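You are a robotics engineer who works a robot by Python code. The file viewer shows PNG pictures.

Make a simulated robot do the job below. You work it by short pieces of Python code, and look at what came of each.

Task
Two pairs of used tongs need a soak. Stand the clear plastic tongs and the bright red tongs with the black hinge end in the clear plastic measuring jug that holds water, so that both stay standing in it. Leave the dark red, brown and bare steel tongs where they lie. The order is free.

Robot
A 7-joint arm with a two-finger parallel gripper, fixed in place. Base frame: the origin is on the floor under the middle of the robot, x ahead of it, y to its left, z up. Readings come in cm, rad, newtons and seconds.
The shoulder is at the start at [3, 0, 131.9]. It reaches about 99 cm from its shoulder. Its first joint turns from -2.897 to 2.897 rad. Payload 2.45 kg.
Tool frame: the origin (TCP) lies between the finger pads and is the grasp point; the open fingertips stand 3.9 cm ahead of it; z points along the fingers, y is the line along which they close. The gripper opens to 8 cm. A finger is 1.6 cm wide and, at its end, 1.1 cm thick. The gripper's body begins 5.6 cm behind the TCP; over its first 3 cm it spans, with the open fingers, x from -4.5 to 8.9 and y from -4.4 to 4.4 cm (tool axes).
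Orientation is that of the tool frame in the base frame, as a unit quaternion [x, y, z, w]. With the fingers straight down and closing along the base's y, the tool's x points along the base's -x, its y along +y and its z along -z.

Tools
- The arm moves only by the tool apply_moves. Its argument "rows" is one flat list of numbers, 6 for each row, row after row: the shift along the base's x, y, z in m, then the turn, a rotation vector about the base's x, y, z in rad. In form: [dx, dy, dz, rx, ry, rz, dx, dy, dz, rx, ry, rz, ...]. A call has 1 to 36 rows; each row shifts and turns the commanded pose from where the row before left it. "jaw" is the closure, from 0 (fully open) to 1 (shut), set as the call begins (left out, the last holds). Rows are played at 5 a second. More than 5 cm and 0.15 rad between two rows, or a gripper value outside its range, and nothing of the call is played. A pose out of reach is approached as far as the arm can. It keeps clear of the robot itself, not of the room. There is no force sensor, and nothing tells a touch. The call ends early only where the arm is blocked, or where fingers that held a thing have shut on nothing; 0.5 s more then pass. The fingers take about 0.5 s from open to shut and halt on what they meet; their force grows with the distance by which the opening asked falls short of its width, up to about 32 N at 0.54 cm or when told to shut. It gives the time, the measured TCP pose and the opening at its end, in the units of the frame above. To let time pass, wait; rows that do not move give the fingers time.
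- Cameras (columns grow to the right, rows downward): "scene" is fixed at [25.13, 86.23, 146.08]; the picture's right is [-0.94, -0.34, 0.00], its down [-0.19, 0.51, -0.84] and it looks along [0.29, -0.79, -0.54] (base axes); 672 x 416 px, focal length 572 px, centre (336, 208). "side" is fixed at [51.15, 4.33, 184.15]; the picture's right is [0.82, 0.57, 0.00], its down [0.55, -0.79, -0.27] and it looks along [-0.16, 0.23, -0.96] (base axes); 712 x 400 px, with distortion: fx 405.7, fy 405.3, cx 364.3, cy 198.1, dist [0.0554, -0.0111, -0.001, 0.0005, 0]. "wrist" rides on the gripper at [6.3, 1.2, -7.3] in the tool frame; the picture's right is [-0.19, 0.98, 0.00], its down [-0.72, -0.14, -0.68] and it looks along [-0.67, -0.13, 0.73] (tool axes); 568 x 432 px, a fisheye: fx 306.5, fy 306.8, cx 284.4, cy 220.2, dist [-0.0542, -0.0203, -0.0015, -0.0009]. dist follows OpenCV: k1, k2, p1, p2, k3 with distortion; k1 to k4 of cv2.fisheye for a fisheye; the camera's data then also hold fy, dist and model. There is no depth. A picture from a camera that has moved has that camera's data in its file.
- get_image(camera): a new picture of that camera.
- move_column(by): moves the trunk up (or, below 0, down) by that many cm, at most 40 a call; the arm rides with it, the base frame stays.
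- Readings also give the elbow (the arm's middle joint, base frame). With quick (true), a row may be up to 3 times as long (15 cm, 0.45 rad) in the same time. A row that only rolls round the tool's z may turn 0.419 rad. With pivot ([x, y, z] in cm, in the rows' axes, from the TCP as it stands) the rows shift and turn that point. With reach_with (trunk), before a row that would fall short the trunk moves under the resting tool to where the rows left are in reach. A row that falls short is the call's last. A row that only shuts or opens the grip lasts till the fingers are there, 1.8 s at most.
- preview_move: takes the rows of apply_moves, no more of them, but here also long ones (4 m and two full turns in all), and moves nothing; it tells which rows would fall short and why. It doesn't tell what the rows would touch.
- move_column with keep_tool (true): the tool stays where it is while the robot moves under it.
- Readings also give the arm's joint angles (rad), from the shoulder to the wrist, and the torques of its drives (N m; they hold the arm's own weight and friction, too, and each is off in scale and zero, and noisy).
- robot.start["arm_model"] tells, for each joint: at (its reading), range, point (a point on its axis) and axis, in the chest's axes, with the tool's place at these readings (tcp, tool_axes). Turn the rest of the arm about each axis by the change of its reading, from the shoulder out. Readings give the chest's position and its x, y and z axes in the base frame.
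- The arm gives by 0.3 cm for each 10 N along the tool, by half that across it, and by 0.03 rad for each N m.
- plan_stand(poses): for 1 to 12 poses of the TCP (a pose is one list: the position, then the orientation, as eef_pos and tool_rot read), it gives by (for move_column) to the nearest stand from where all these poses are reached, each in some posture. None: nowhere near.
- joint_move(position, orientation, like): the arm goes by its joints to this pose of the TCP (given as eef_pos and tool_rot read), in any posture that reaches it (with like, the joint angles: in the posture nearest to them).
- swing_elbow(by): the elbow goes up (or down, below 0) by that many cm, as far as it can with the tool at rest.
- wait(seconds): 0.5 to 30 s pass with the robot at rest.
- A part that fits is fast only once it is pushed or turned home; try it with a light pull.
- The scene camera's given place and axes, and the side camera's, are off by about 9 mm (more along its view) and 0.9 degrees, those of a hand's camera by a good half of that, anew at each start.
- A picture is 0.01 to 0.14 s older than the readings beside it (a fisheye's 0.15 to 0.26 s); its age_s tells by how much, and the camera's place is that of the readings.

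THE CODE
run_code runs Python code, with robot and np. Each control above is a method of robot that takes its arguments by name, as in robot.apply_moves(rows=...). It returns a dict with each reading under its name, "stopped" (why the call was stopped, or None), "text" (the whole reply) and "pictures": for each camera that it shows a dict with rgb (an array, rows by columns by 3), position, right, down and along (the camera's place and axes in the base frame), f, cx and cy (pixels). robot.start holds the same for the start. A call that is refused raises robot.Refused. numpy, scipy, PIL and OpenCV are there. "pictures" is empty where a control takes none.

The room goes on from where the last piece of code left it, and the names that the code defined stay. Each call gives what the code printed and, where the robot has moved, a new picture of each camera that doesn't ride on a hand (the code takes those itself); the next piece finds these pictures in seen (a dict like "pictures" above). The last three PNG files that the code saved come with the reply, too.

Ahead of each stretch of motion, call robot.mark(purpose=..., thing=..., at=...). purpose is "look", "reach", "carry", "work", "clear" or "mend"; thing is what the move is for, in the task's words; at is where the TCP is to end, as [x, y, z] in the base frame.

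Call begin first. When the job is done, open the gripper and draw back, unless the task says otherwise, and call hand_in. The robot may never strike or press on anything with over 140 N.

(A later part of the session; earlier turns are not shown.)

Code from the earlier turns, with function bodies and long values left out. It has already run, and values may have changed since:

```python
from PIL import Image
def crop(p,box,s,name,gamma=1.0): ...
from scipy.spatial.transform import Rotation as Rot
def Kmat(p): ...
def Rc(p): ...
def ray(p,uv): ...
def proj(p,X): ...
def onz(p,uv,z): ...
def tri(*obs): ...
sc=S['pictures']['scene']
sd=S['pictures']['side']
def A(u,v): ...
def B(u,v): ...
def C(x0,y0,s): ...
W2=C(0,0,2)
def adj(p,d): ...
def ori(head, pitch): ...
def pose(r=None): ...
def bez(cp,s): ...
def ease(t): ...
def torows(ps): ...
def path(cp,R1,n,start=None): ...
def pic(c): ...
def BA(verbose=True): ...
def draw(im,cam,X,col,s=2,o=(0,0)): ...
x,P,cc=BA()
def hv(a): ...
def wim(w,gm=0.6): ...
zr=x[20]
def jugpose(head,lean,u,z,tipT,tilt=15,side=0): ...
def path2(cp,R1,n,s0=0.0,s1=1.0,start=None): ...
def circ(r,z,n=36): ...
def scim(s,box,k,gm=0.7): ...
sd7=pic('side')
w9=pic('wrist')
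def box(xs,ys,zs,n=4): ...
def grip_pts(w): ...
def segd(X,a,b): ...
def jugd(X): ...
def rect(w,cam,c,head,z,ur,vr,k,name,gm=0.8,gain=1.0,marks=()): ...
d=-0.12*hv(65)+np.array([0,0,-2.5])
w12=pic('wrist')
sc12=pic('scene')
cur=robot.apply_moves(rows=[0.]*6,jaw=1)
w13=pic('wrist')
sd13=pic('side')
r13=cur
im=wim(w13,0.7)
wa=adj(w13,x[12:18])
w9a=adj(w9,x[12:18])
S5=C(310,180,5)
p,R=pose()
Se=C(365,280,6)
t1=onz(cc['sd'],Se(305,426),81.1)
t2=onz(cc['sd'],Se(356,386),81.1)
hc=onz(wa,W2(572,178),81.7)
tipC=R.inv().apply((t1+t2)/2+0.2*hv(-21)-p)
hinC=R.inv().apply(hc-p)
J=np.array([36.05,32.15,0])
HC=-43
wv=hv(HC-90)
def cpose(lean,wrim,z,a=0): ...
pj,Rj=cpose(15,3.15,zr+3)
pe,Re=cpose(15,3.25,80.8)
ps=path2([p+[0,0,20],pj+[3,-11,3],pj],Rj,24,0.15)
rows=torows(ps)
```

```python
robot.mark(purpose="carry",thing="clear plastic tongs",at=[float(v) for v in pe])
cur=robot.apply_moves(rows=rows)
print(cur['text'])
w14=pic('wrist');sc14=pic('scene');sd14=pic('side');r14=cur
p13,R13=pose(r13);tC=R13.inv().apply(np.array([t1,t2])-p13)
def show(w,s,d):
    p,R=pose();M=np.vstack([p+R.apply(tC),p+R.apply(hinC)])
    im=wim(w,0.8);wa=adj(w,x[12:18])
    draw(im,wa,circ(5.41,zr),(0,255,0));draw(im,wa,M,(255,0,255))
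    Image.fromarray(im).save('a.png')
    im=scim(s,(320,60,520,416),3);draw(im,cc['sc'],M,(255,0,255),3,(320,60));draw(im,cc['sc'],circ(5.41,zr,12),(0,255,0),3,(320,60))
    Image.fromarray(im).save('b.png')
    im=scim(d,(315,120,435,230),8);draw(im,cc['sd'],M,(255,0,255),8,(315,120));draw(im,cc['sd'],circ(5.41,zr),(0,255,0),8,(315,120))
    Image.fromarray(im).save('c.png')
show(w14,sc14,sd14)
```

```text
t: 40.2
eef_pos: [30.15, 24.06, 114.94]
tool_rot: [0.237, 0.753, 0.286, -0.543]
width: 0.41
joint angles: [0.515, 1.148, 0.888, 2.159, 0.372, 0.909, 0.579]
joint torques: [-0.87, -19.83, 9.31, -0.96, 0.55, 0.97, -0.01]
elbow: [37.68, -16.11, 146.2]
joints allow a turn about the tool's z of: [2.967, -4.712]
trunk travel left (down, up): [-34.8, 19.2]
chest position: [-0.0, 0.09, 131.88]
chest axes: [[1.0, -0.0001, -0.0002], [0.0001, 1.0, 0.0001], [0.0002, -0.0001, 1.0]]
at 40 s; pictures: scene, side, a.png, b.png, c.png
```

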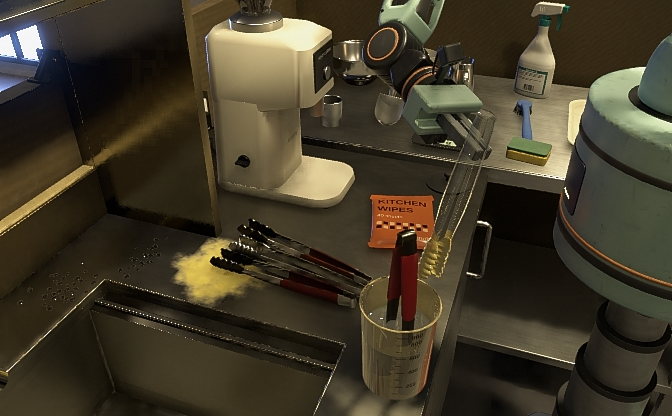

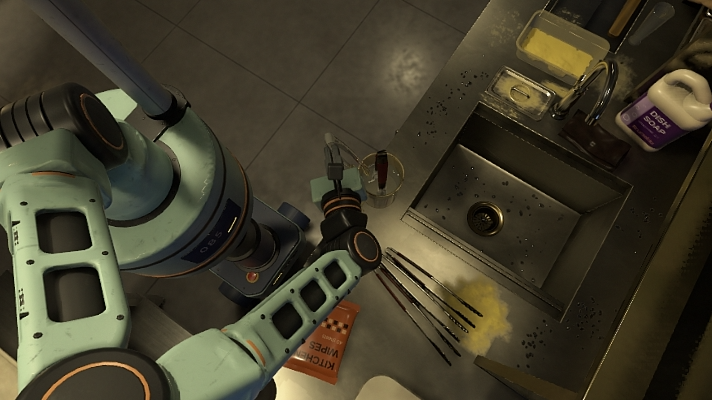

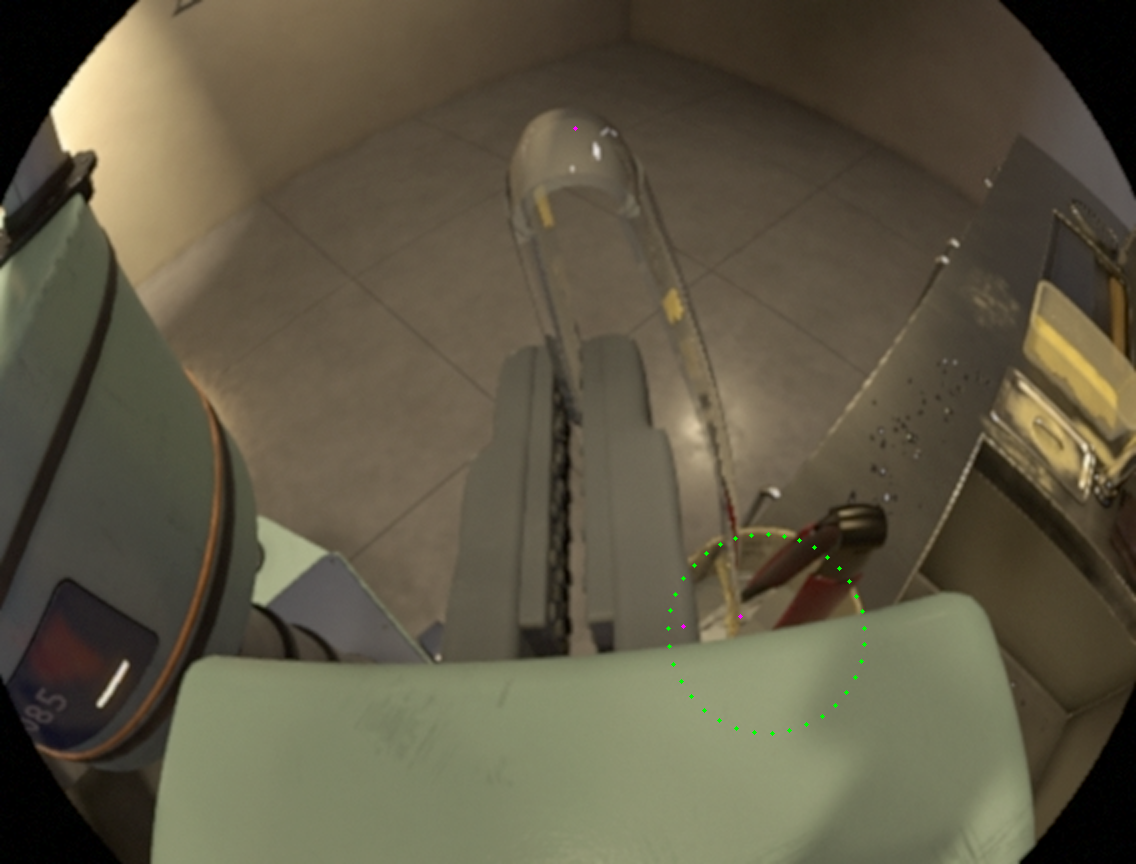

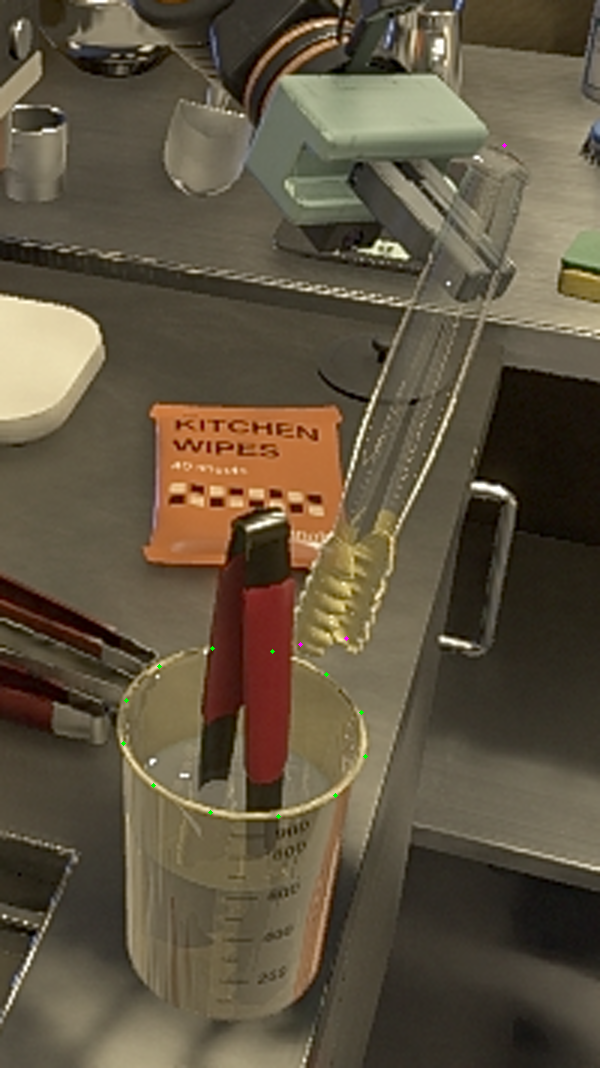

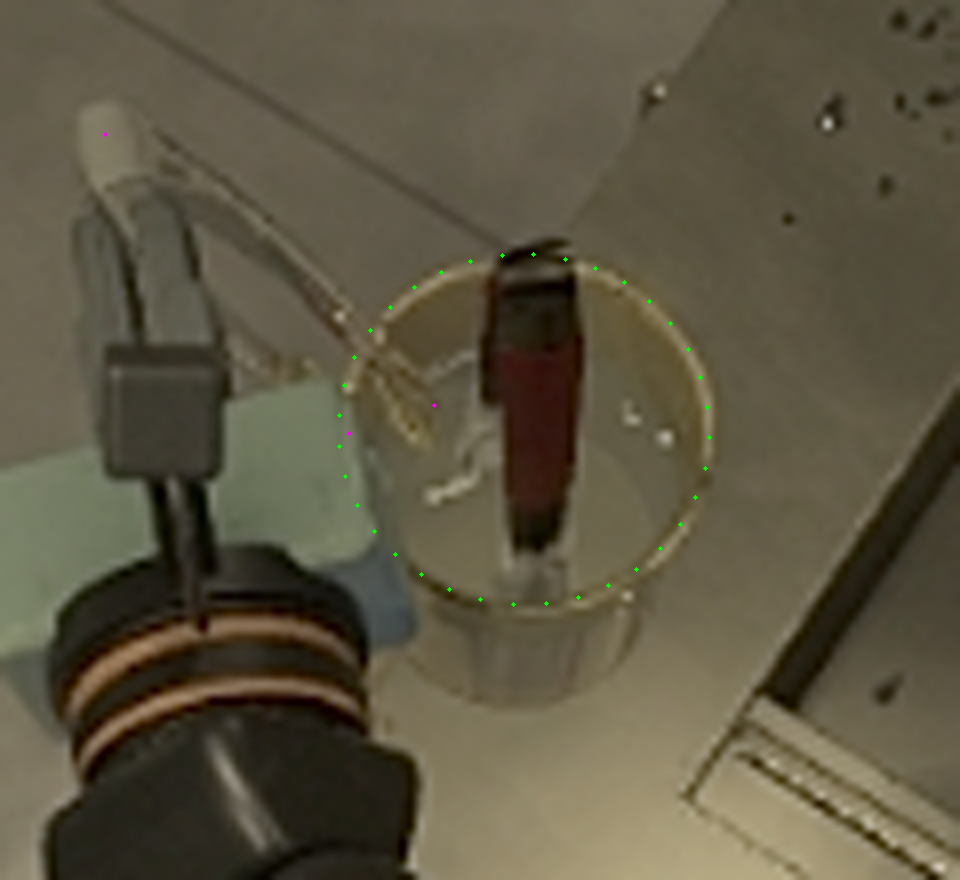

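```python
p,R=pose()
X,e=tri((cc['sc'],C(320,60,3)(309,653)),(cc['sd'],C(315,120,8)(428,425)));d=X-(p+R.apply(tC[1]));print(X,e,d@wv,d@hv(HC),d[2])
pm,_=cpose(15,2.6,zr+1.5,-0.1);pm2,_=cpose(15,2.9,86,-0.1)
pe,Re=cpose(15.5,3.2,80.85,-0.1)
ps=path([pm,pm2,pe],Re,15)
for q,r in ps:
    T=q+r.apply(tC);print(((T-J)@wv).round(2),T[:,2].round(1))
robot.mark(purpose="carry",thing="clear plastic tongs",at=[float(v) for v in pe])
cur=robot.apply_moves(rows=torows(ps))
print(cur['text'])
w15=pic('wrist');sc15=pic('scene');sd15=pic('side');r15=cur
show(w15,sc15,sd15)
im=scim(sc15,(310,180,510,416),5);draw(im,cc['sc'],circ(5.41,zr),(0,255,0),5,(310,180));Image.fromarray(im).save('b.png')
```

```text
[34.07 29.75 97.36] [0.19779730700256204, 0.1977973070025708] 0.38651160721591654 0.14949333848209712 -0.7762373797998947
[5.18 2.71] [97.5 98.1]
[5.14 2.68] [97.4 98.1]
[5.03 2.56] [97.2 97.8]
[4.83 2.36] [96.7 97.4]
[4.54 2.08] [95.9 96.6]
[4.17 1.71] [94.8 95.4]
[3.73 1.26] [93.2 93.9]
[3.24 0.77] [91.4 92.1]
[2.72 0.25] [89.4 90.1]
[ 2.22 -0.24] [87.4 88. ]
[ 1.77 -0.7 ] [85.5 86.1]
[ 1.39 -1.08] [83.8 84.5]
[ 1.09 -1.38] [82.5 83.1]
[ 0.88 -1.59] [81.5 82.2]
[ 0.75 -1.71] [80.9 81.6]
[ 0.71 -1.76] [80.7 81.4]
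n 15 max step 0.0209 0.001
t: 43.5
eef_pos: [33.05, 27.39, 98.18]
tool_rot: [0.235, 0.753, 0.288, -0.543]
width: 0.41
joint angles: [0.33, 1.506, 0.712, 1.817, 0.264, 0.894, 0.48]
joint torques: [-1.72, -22.14, 8.45, 0.67, 0.09, 1.23, 0.1]
elbow: [42.33, -10.9, 131.48]
joints allow a turn about the tool's z of: [3.142, -4.189]
trunk travel left (down, up): [-34.8, 19.2]
chest position: [0.15, -0.06, 132.07]
chest axes: [[1.0, 0.0, -0.0004], [0.0, 1.0, 0.0], [0.0004, 0.0, 1.0]]
at 43 s; pictures: scene, side, a.png, c.png, b.png
```

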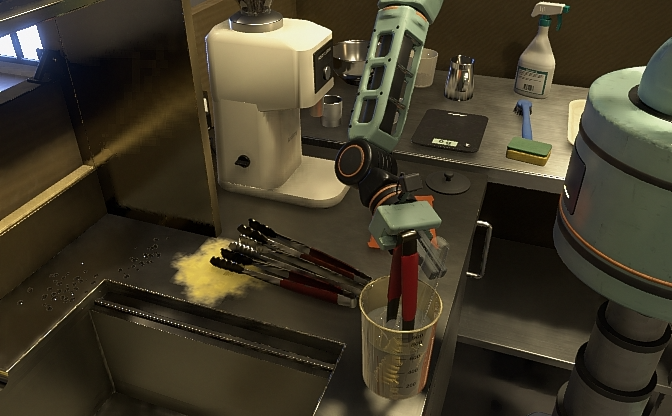

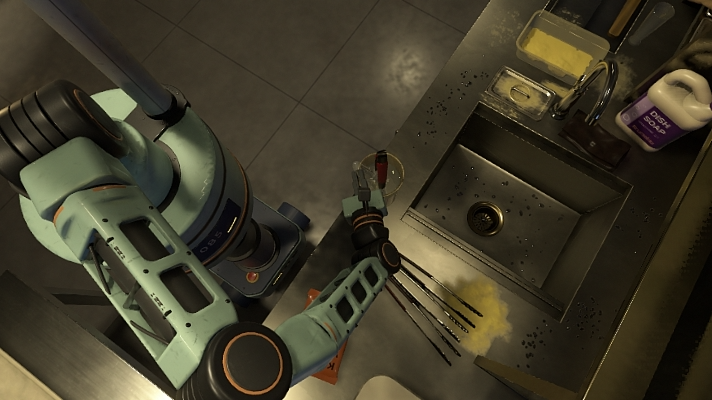

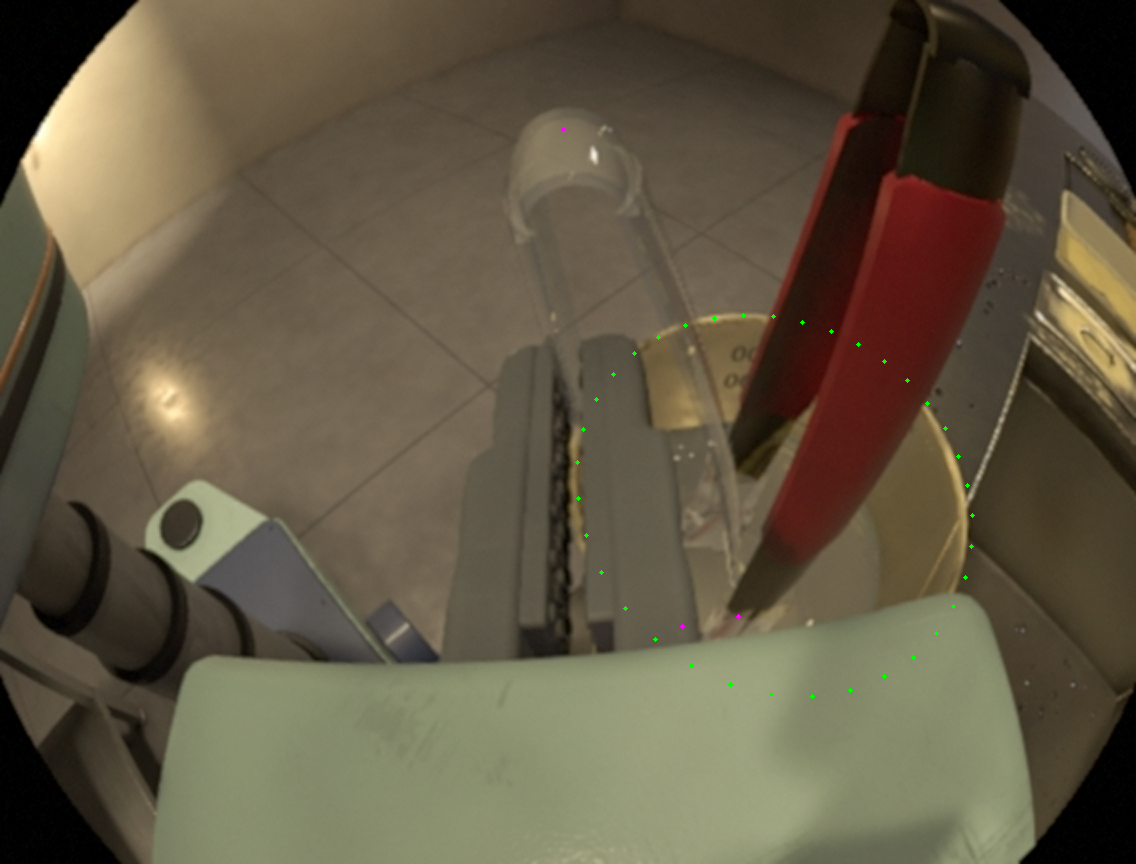

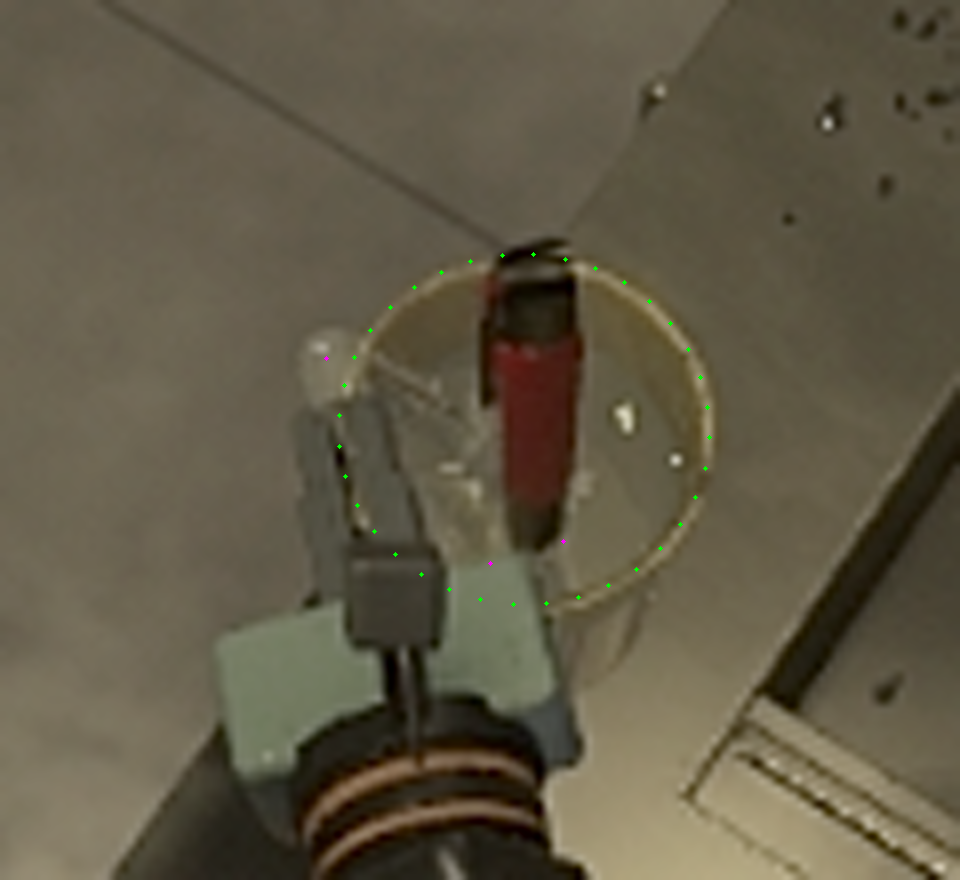

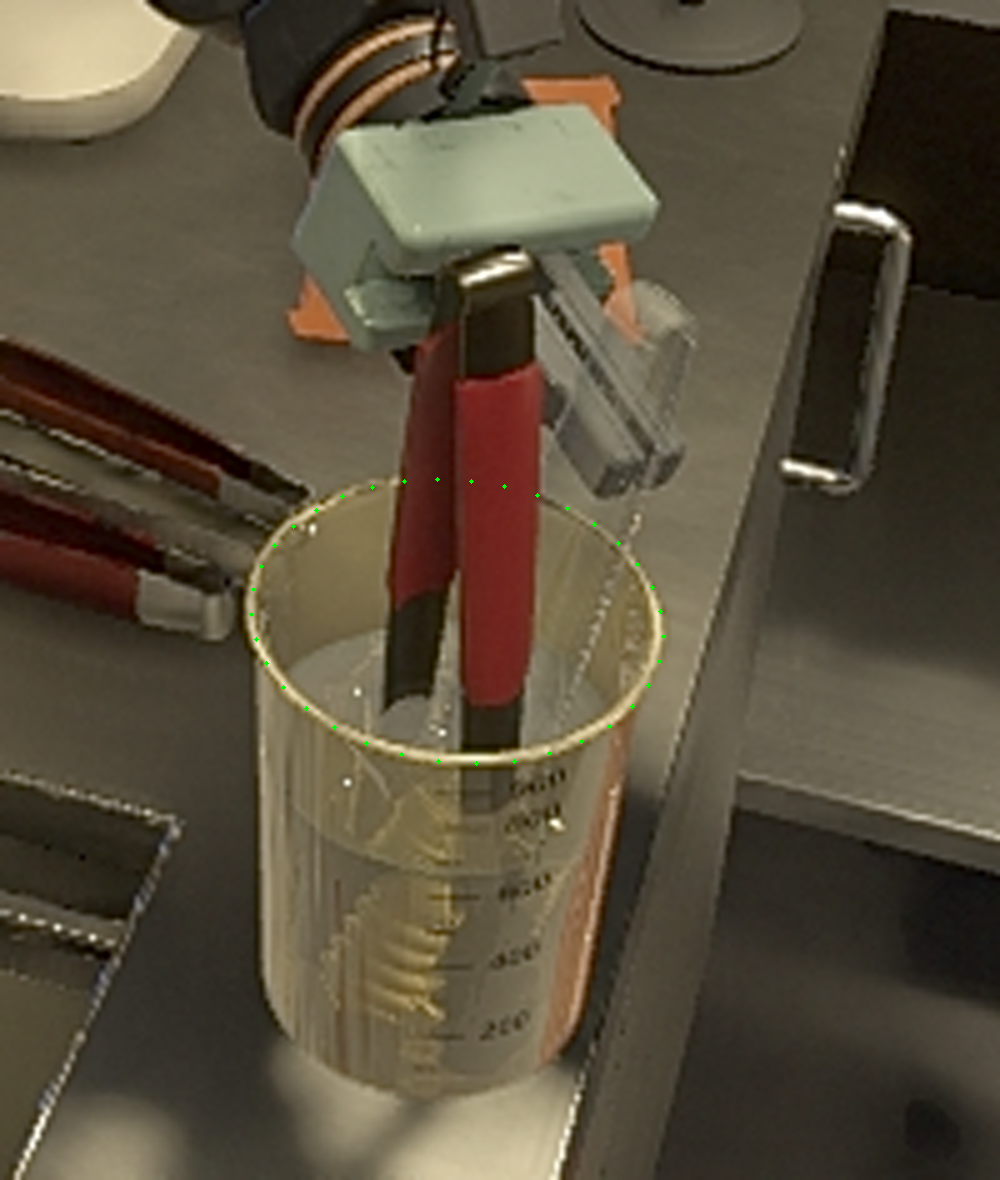

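```python
p,R=pose();pb=p+R.apply([0,0,-12])+[0,0,8]
robot.mark(purpose="clear",thing="clear plastic tongs",at=[float(v) for v in pb])
cur=robot.apply_moves(rows=[0.]*6,jaw=1-1.35/8)
print(cur['text'])
w16=pic('wrist');sc16=pic('scene');sd16=pic('side')
show(w16,sc16,sd16)
im=scim(sc16,(310,180,510,416),5);draw(im,cc['sc'],circ(5.41,zr),(0,255,0),5,(310,180));Image.fromarray(im).save('b.png')
```

```text
t: 44.3
eef_pos: [33.03, 27.41, 97.99]
tool_rot: [0.235, 0.753, 0.287, -0.542]
width: 1.37
joint angles: [0.332, 1.506, 0.71, 1.819, 0.264, 0.892, 0.478]
joint torques: [-1.15, -23.18, 9.97, 0.51, 0.5, 1.13, 0.09]
elbow: [42.33, -10.9, 131.48]
joints allow a turn about the tool's z of: [3.142, -4.189]
trunk travel left (down, up): [-34.8, 19.2]
chest position: [0.14, -0.06, 132.07]
chest axes: [[1.0, -0.0001, -0.0004], [0.0001, 1.0, -0.0001], [0.0004, 0.0001, 1.0]]
at 44 s; pictures: scene, side, a.png, c.png, b.png
```

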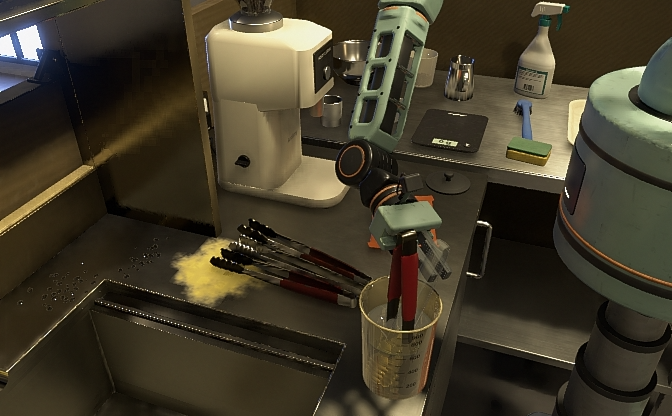

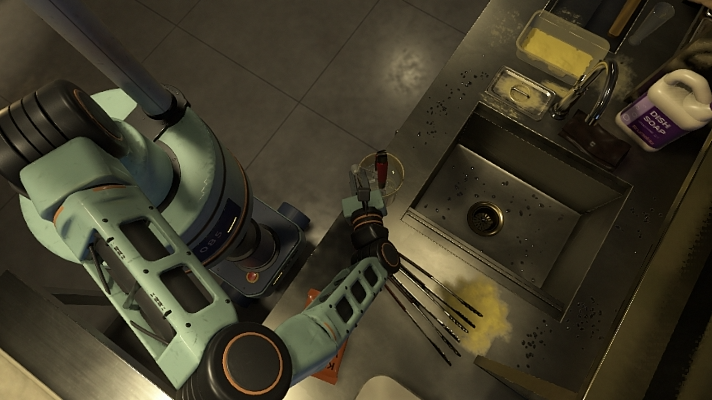

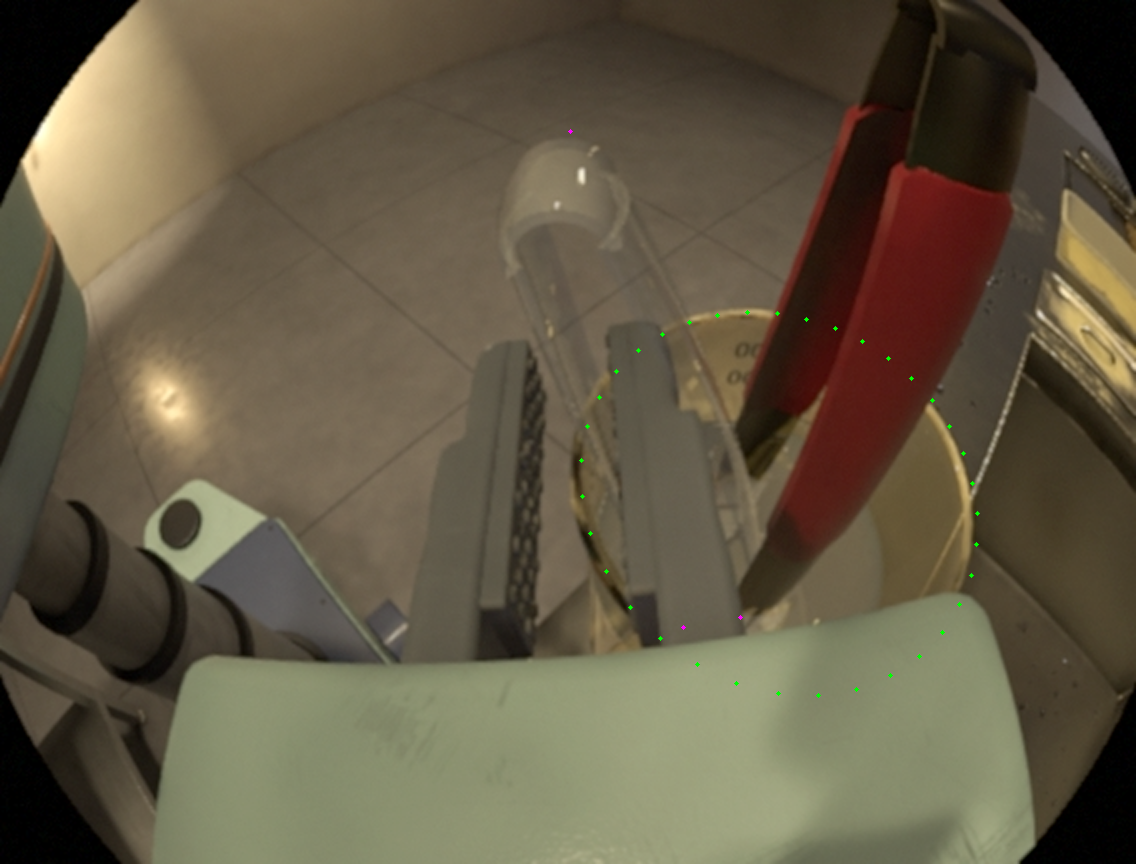

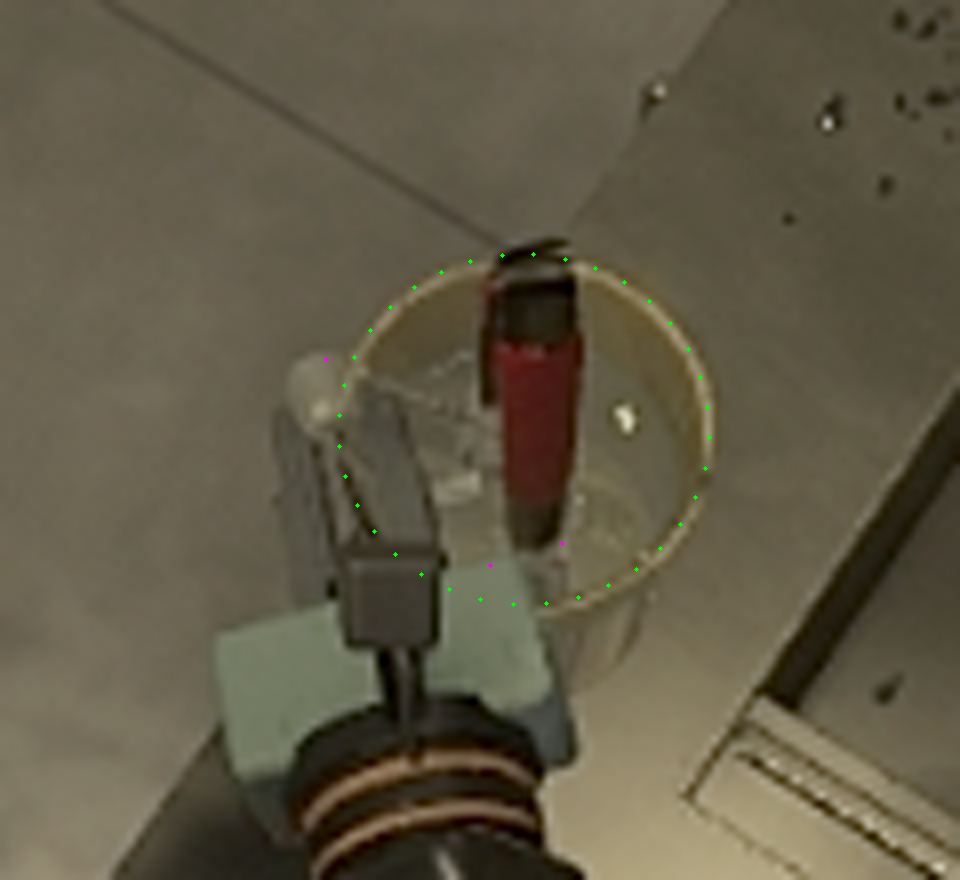

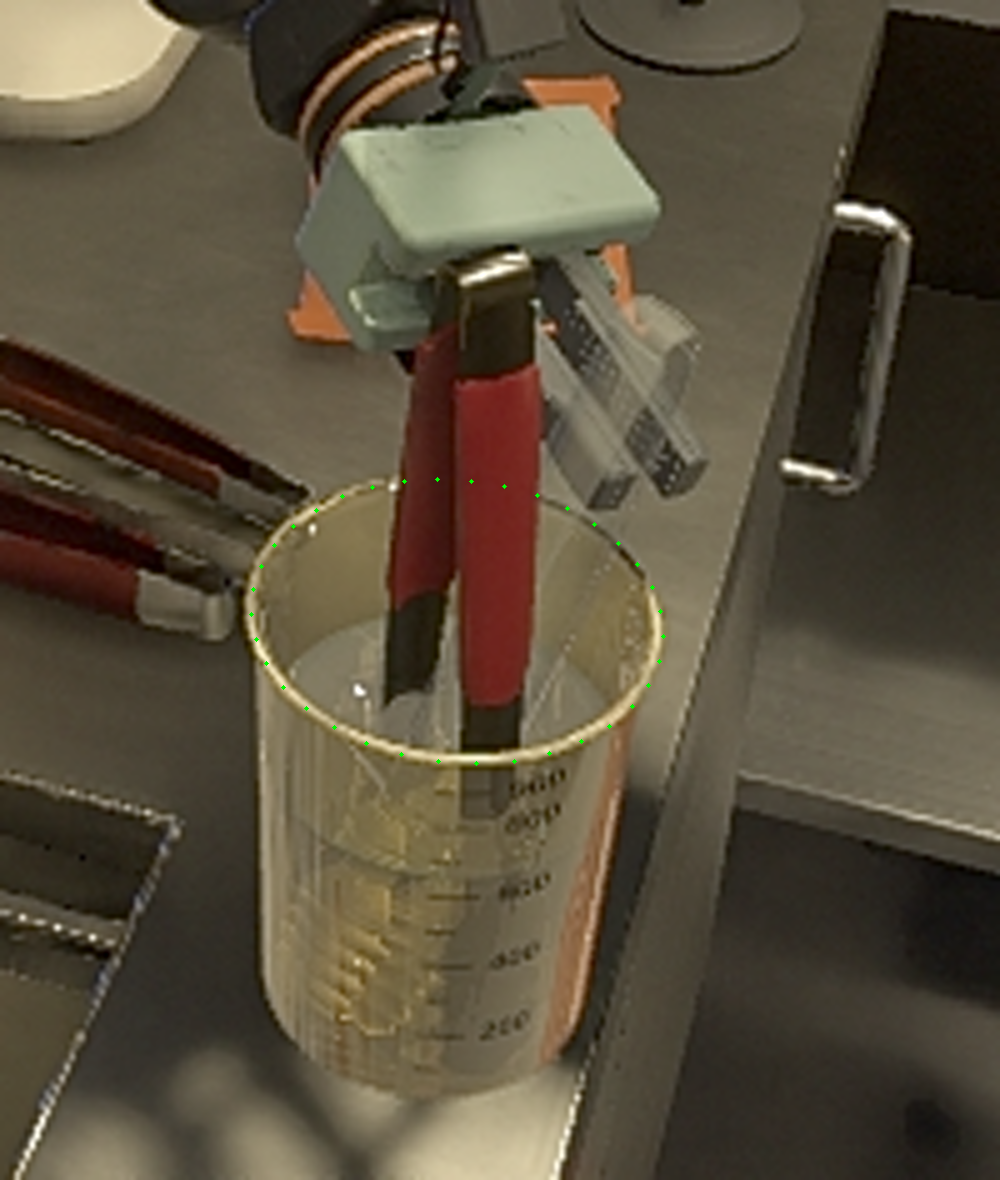

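```python
p,R=pose()
back=R.apply([0,0,-1]);back[2]*=0.5;back/=np.linalg.norm(back)
p1=p+R.apply([0,-0.25,0])+7*back
pb=p1+5*back+[0,0,10]
robot.mark(purpose="clear",thing="clear plastic tongs",at=[float(v) for v in pb])
cur=robot.apply_moves(rows=torows(path([p+R.apply([0,-0.25,0])+1.2*back,p1],R,9)))
print(cur['text'])
w17=pic('wrist');sc17=pic('scene');sd17=pic('side')
Image.fromarray(wim(w17,0.8)).save('a.png')
im=scim(sc17,(310,180,510,416),5);draw(im,cc['sc'],circ(5.41,zr),(0,255,0),5,(310,180));Image.fromarray(im).save('b.png')
```

```text
n 9 max step 0.0134 0.0
t: 46.7
eef_pos: [37.77, 22.35, 98.92]
tool_rot: [0.235, 0.753, 0.287, -0.542]
width: 1.37
joint angles: [0.386, 1.461, 0.674, 1.728, 0.241, 1.056, 0.482]
joint torques: [-1.18, -23.56, 8.82, -1.09, 0.45, 1.09, 0.05]
elbow: [41.32, -13.01, 133.29]
joints allow a turn about the tool's z of: [3.142, -4.189]
trunk travel left (down, up): [-34.8, 19.2]
chest position: [0.13, -0.07, 132.07]
chest axes: [[1.0, 0.0, -0.0003], [0.0, 1.0, 0.0], [0.0003, 0.0, 1.0]]
at 47 s; pictures: scene, side, a.png, b.png
```

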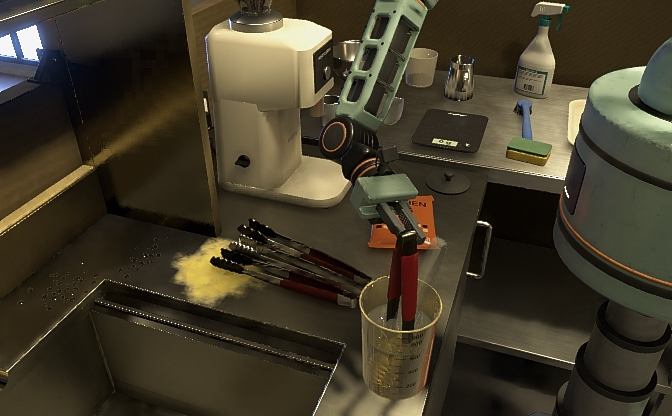

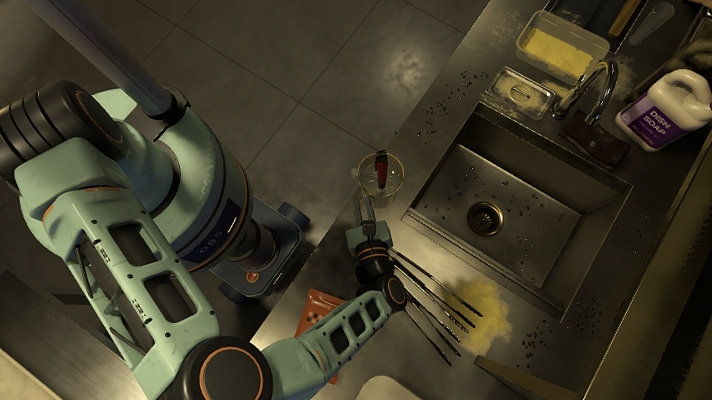

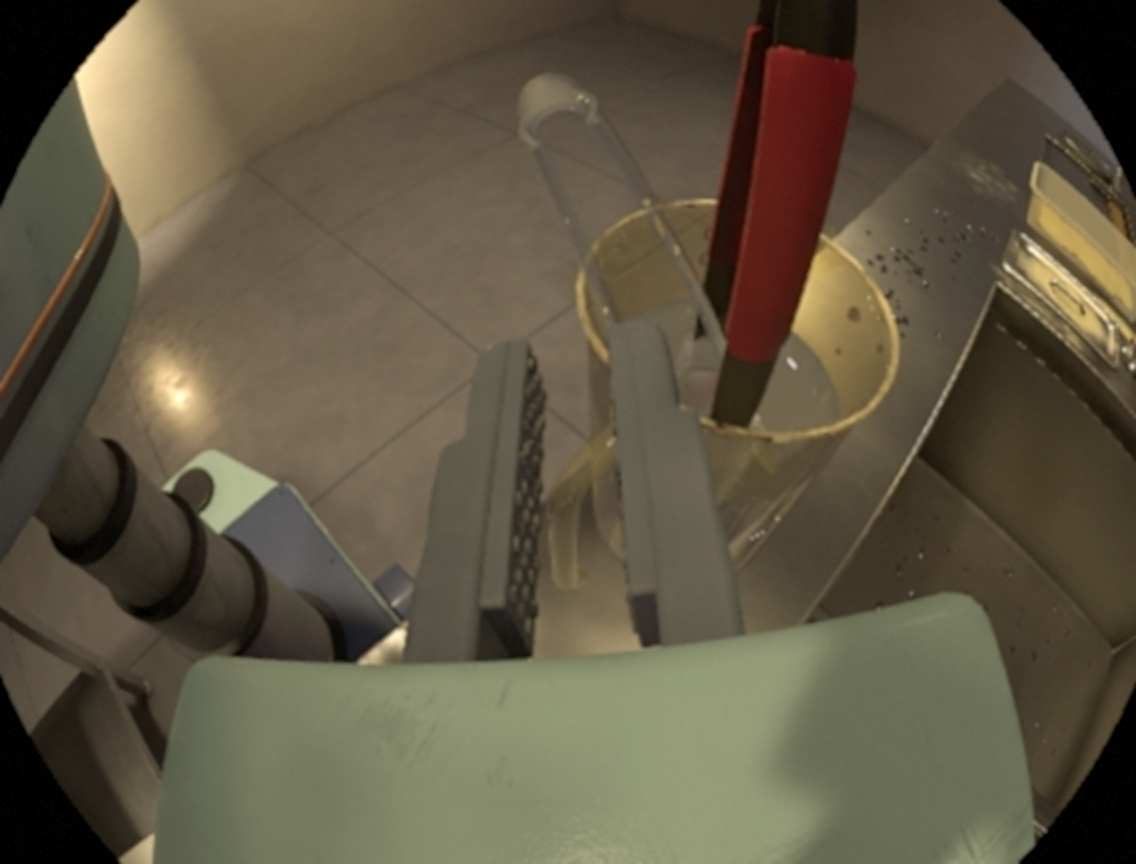

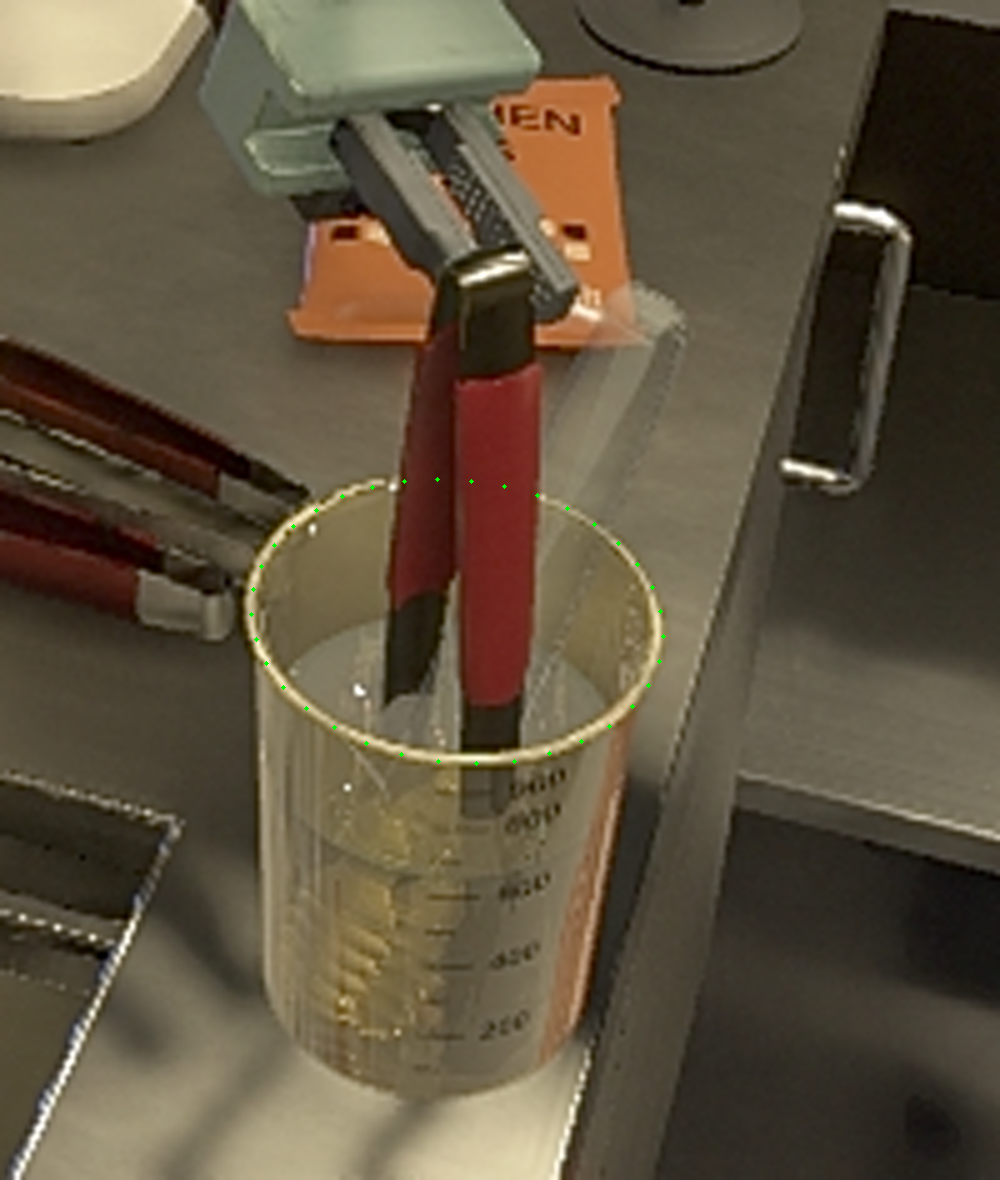

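```python
p,R=pose()
pb=p+6*back+[0,0,13]
robot.mark(purpose="clear",thing="clear plastic tongs",at=[float(v) for v in pb])
cur=robot.apply_moves(rows=torows(path([p+6*back+[0,0,3],pb],R,8)),jaw=0)
print(cur['text'])
w18=pic('wrist');sc18=pic('scene');sd18=pic('side')
Image.fromarray(wim(w18,0.8)).save('a.png')
Image.fromarray(np.hstack([scim(sc,(170,190,470,416),3),scim(sc18,(170,190,470,416),3)])).save('b.png')
Image.fromarray(np.hstack([scim(sd,(330,130,520,380),4),scim(sd18,(330,130,520,380),4)])).save('c.png')
```

```text
n 8 max step 0.0288 0.0
t: 48.9
eef_pos: [41.91, 18.05, 112.76]
tool_rot: [0.235, 0.752, 0.288, -0.545]
width: 7.98
joint angles: [0.504, 1.196, 0.777, 1.799, 0.298, 1.241, 0.597]
joint torques: [-1.27, -23.26, 9.06, -3.42, 0.73, 1.07, 0.01]
elbow: [38.42, -16.14, 144.02]
joints allow a turn about the tool's z of: [2.967, -4.538]
trunk travel left (down, up): [-34.8, 19.2]
chest position: [0.14, -0.05, 132.02]
chest axes: [[1.0, 0.0, -0.0004], [0.0, 1.0, -0.0002], [0.0004, 0.0002, 1.0]]
at 49 s; pictures: scene, side, a.png, b.png, c.png
```

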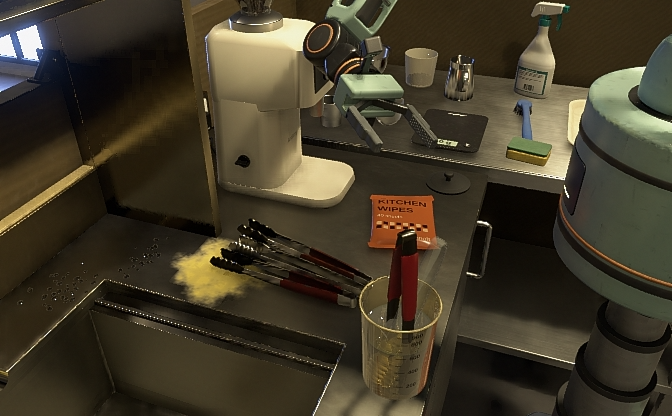

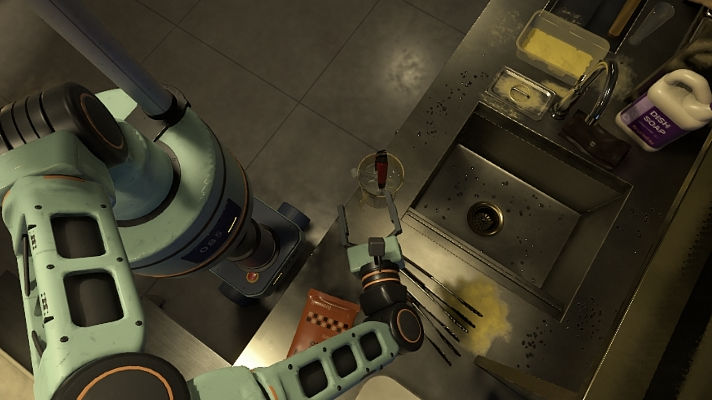

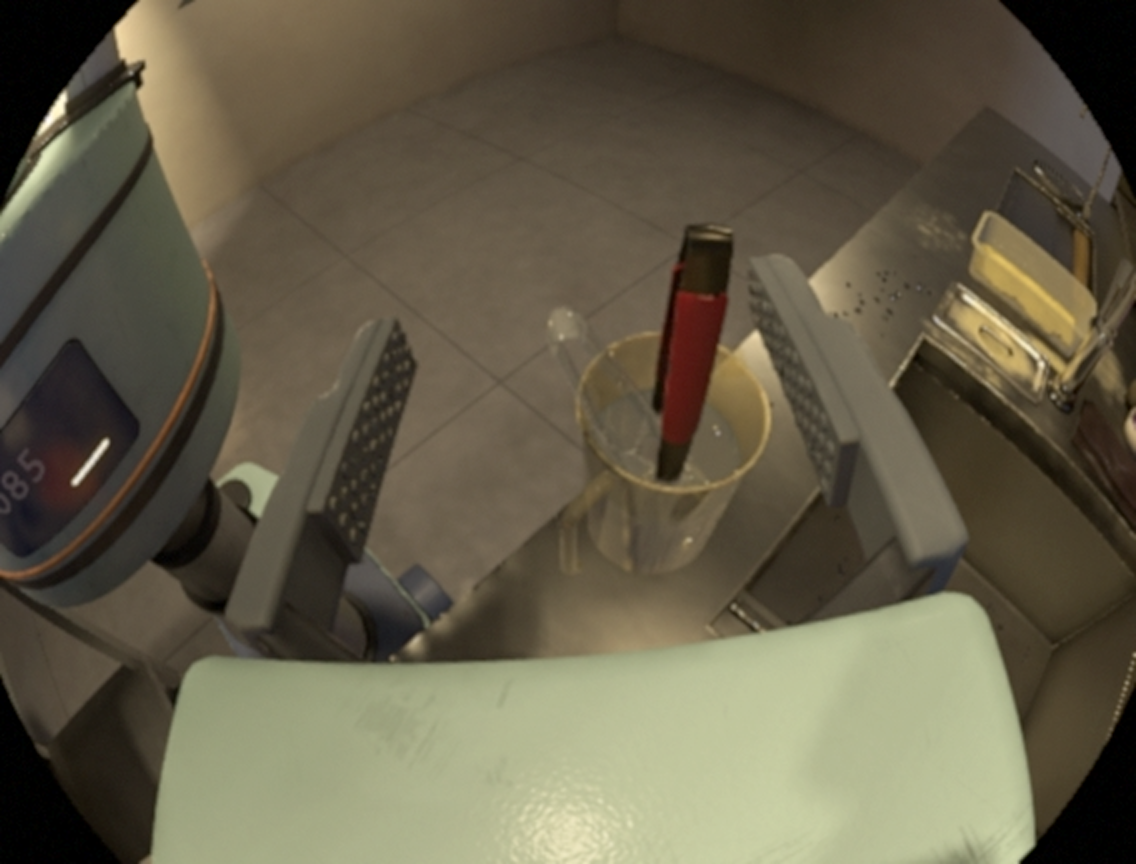

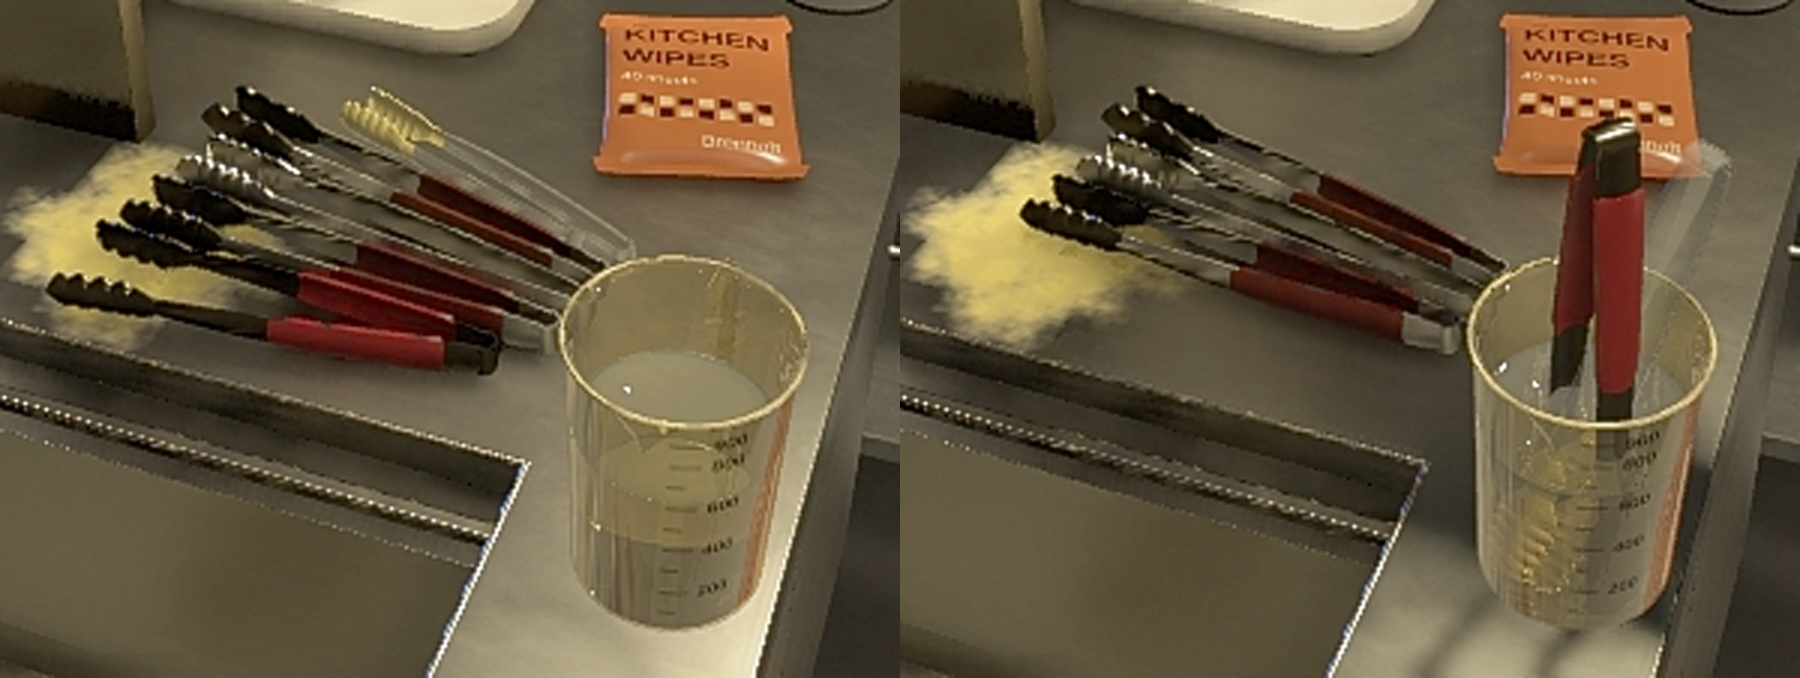

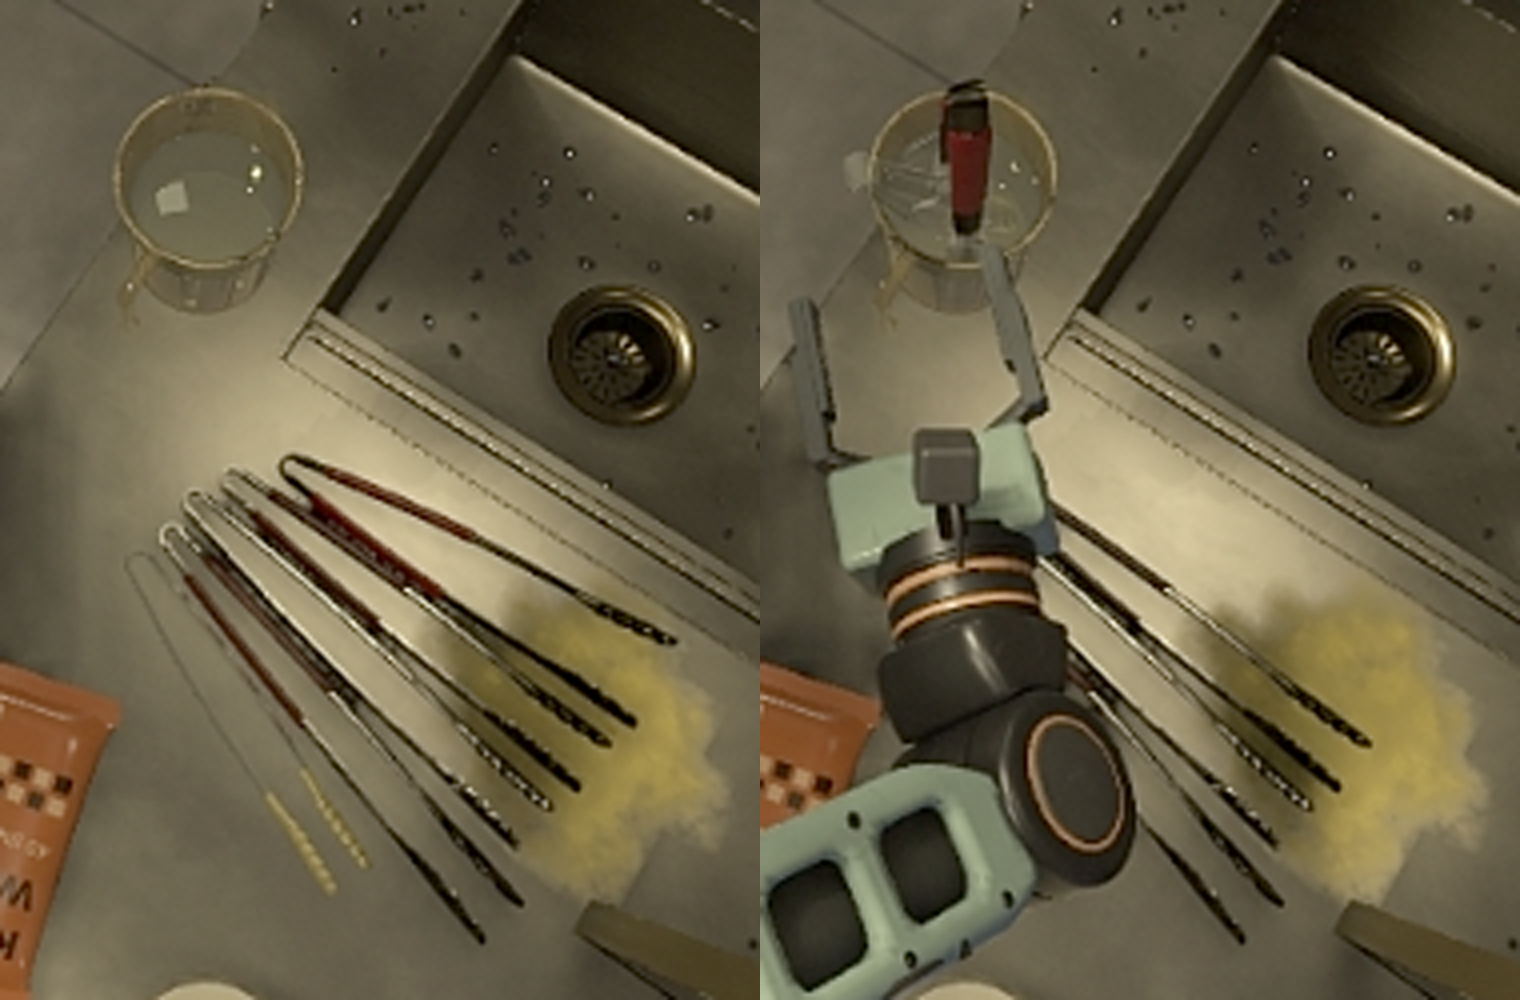

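Request:
hand_in()

```text
Handed in.
```

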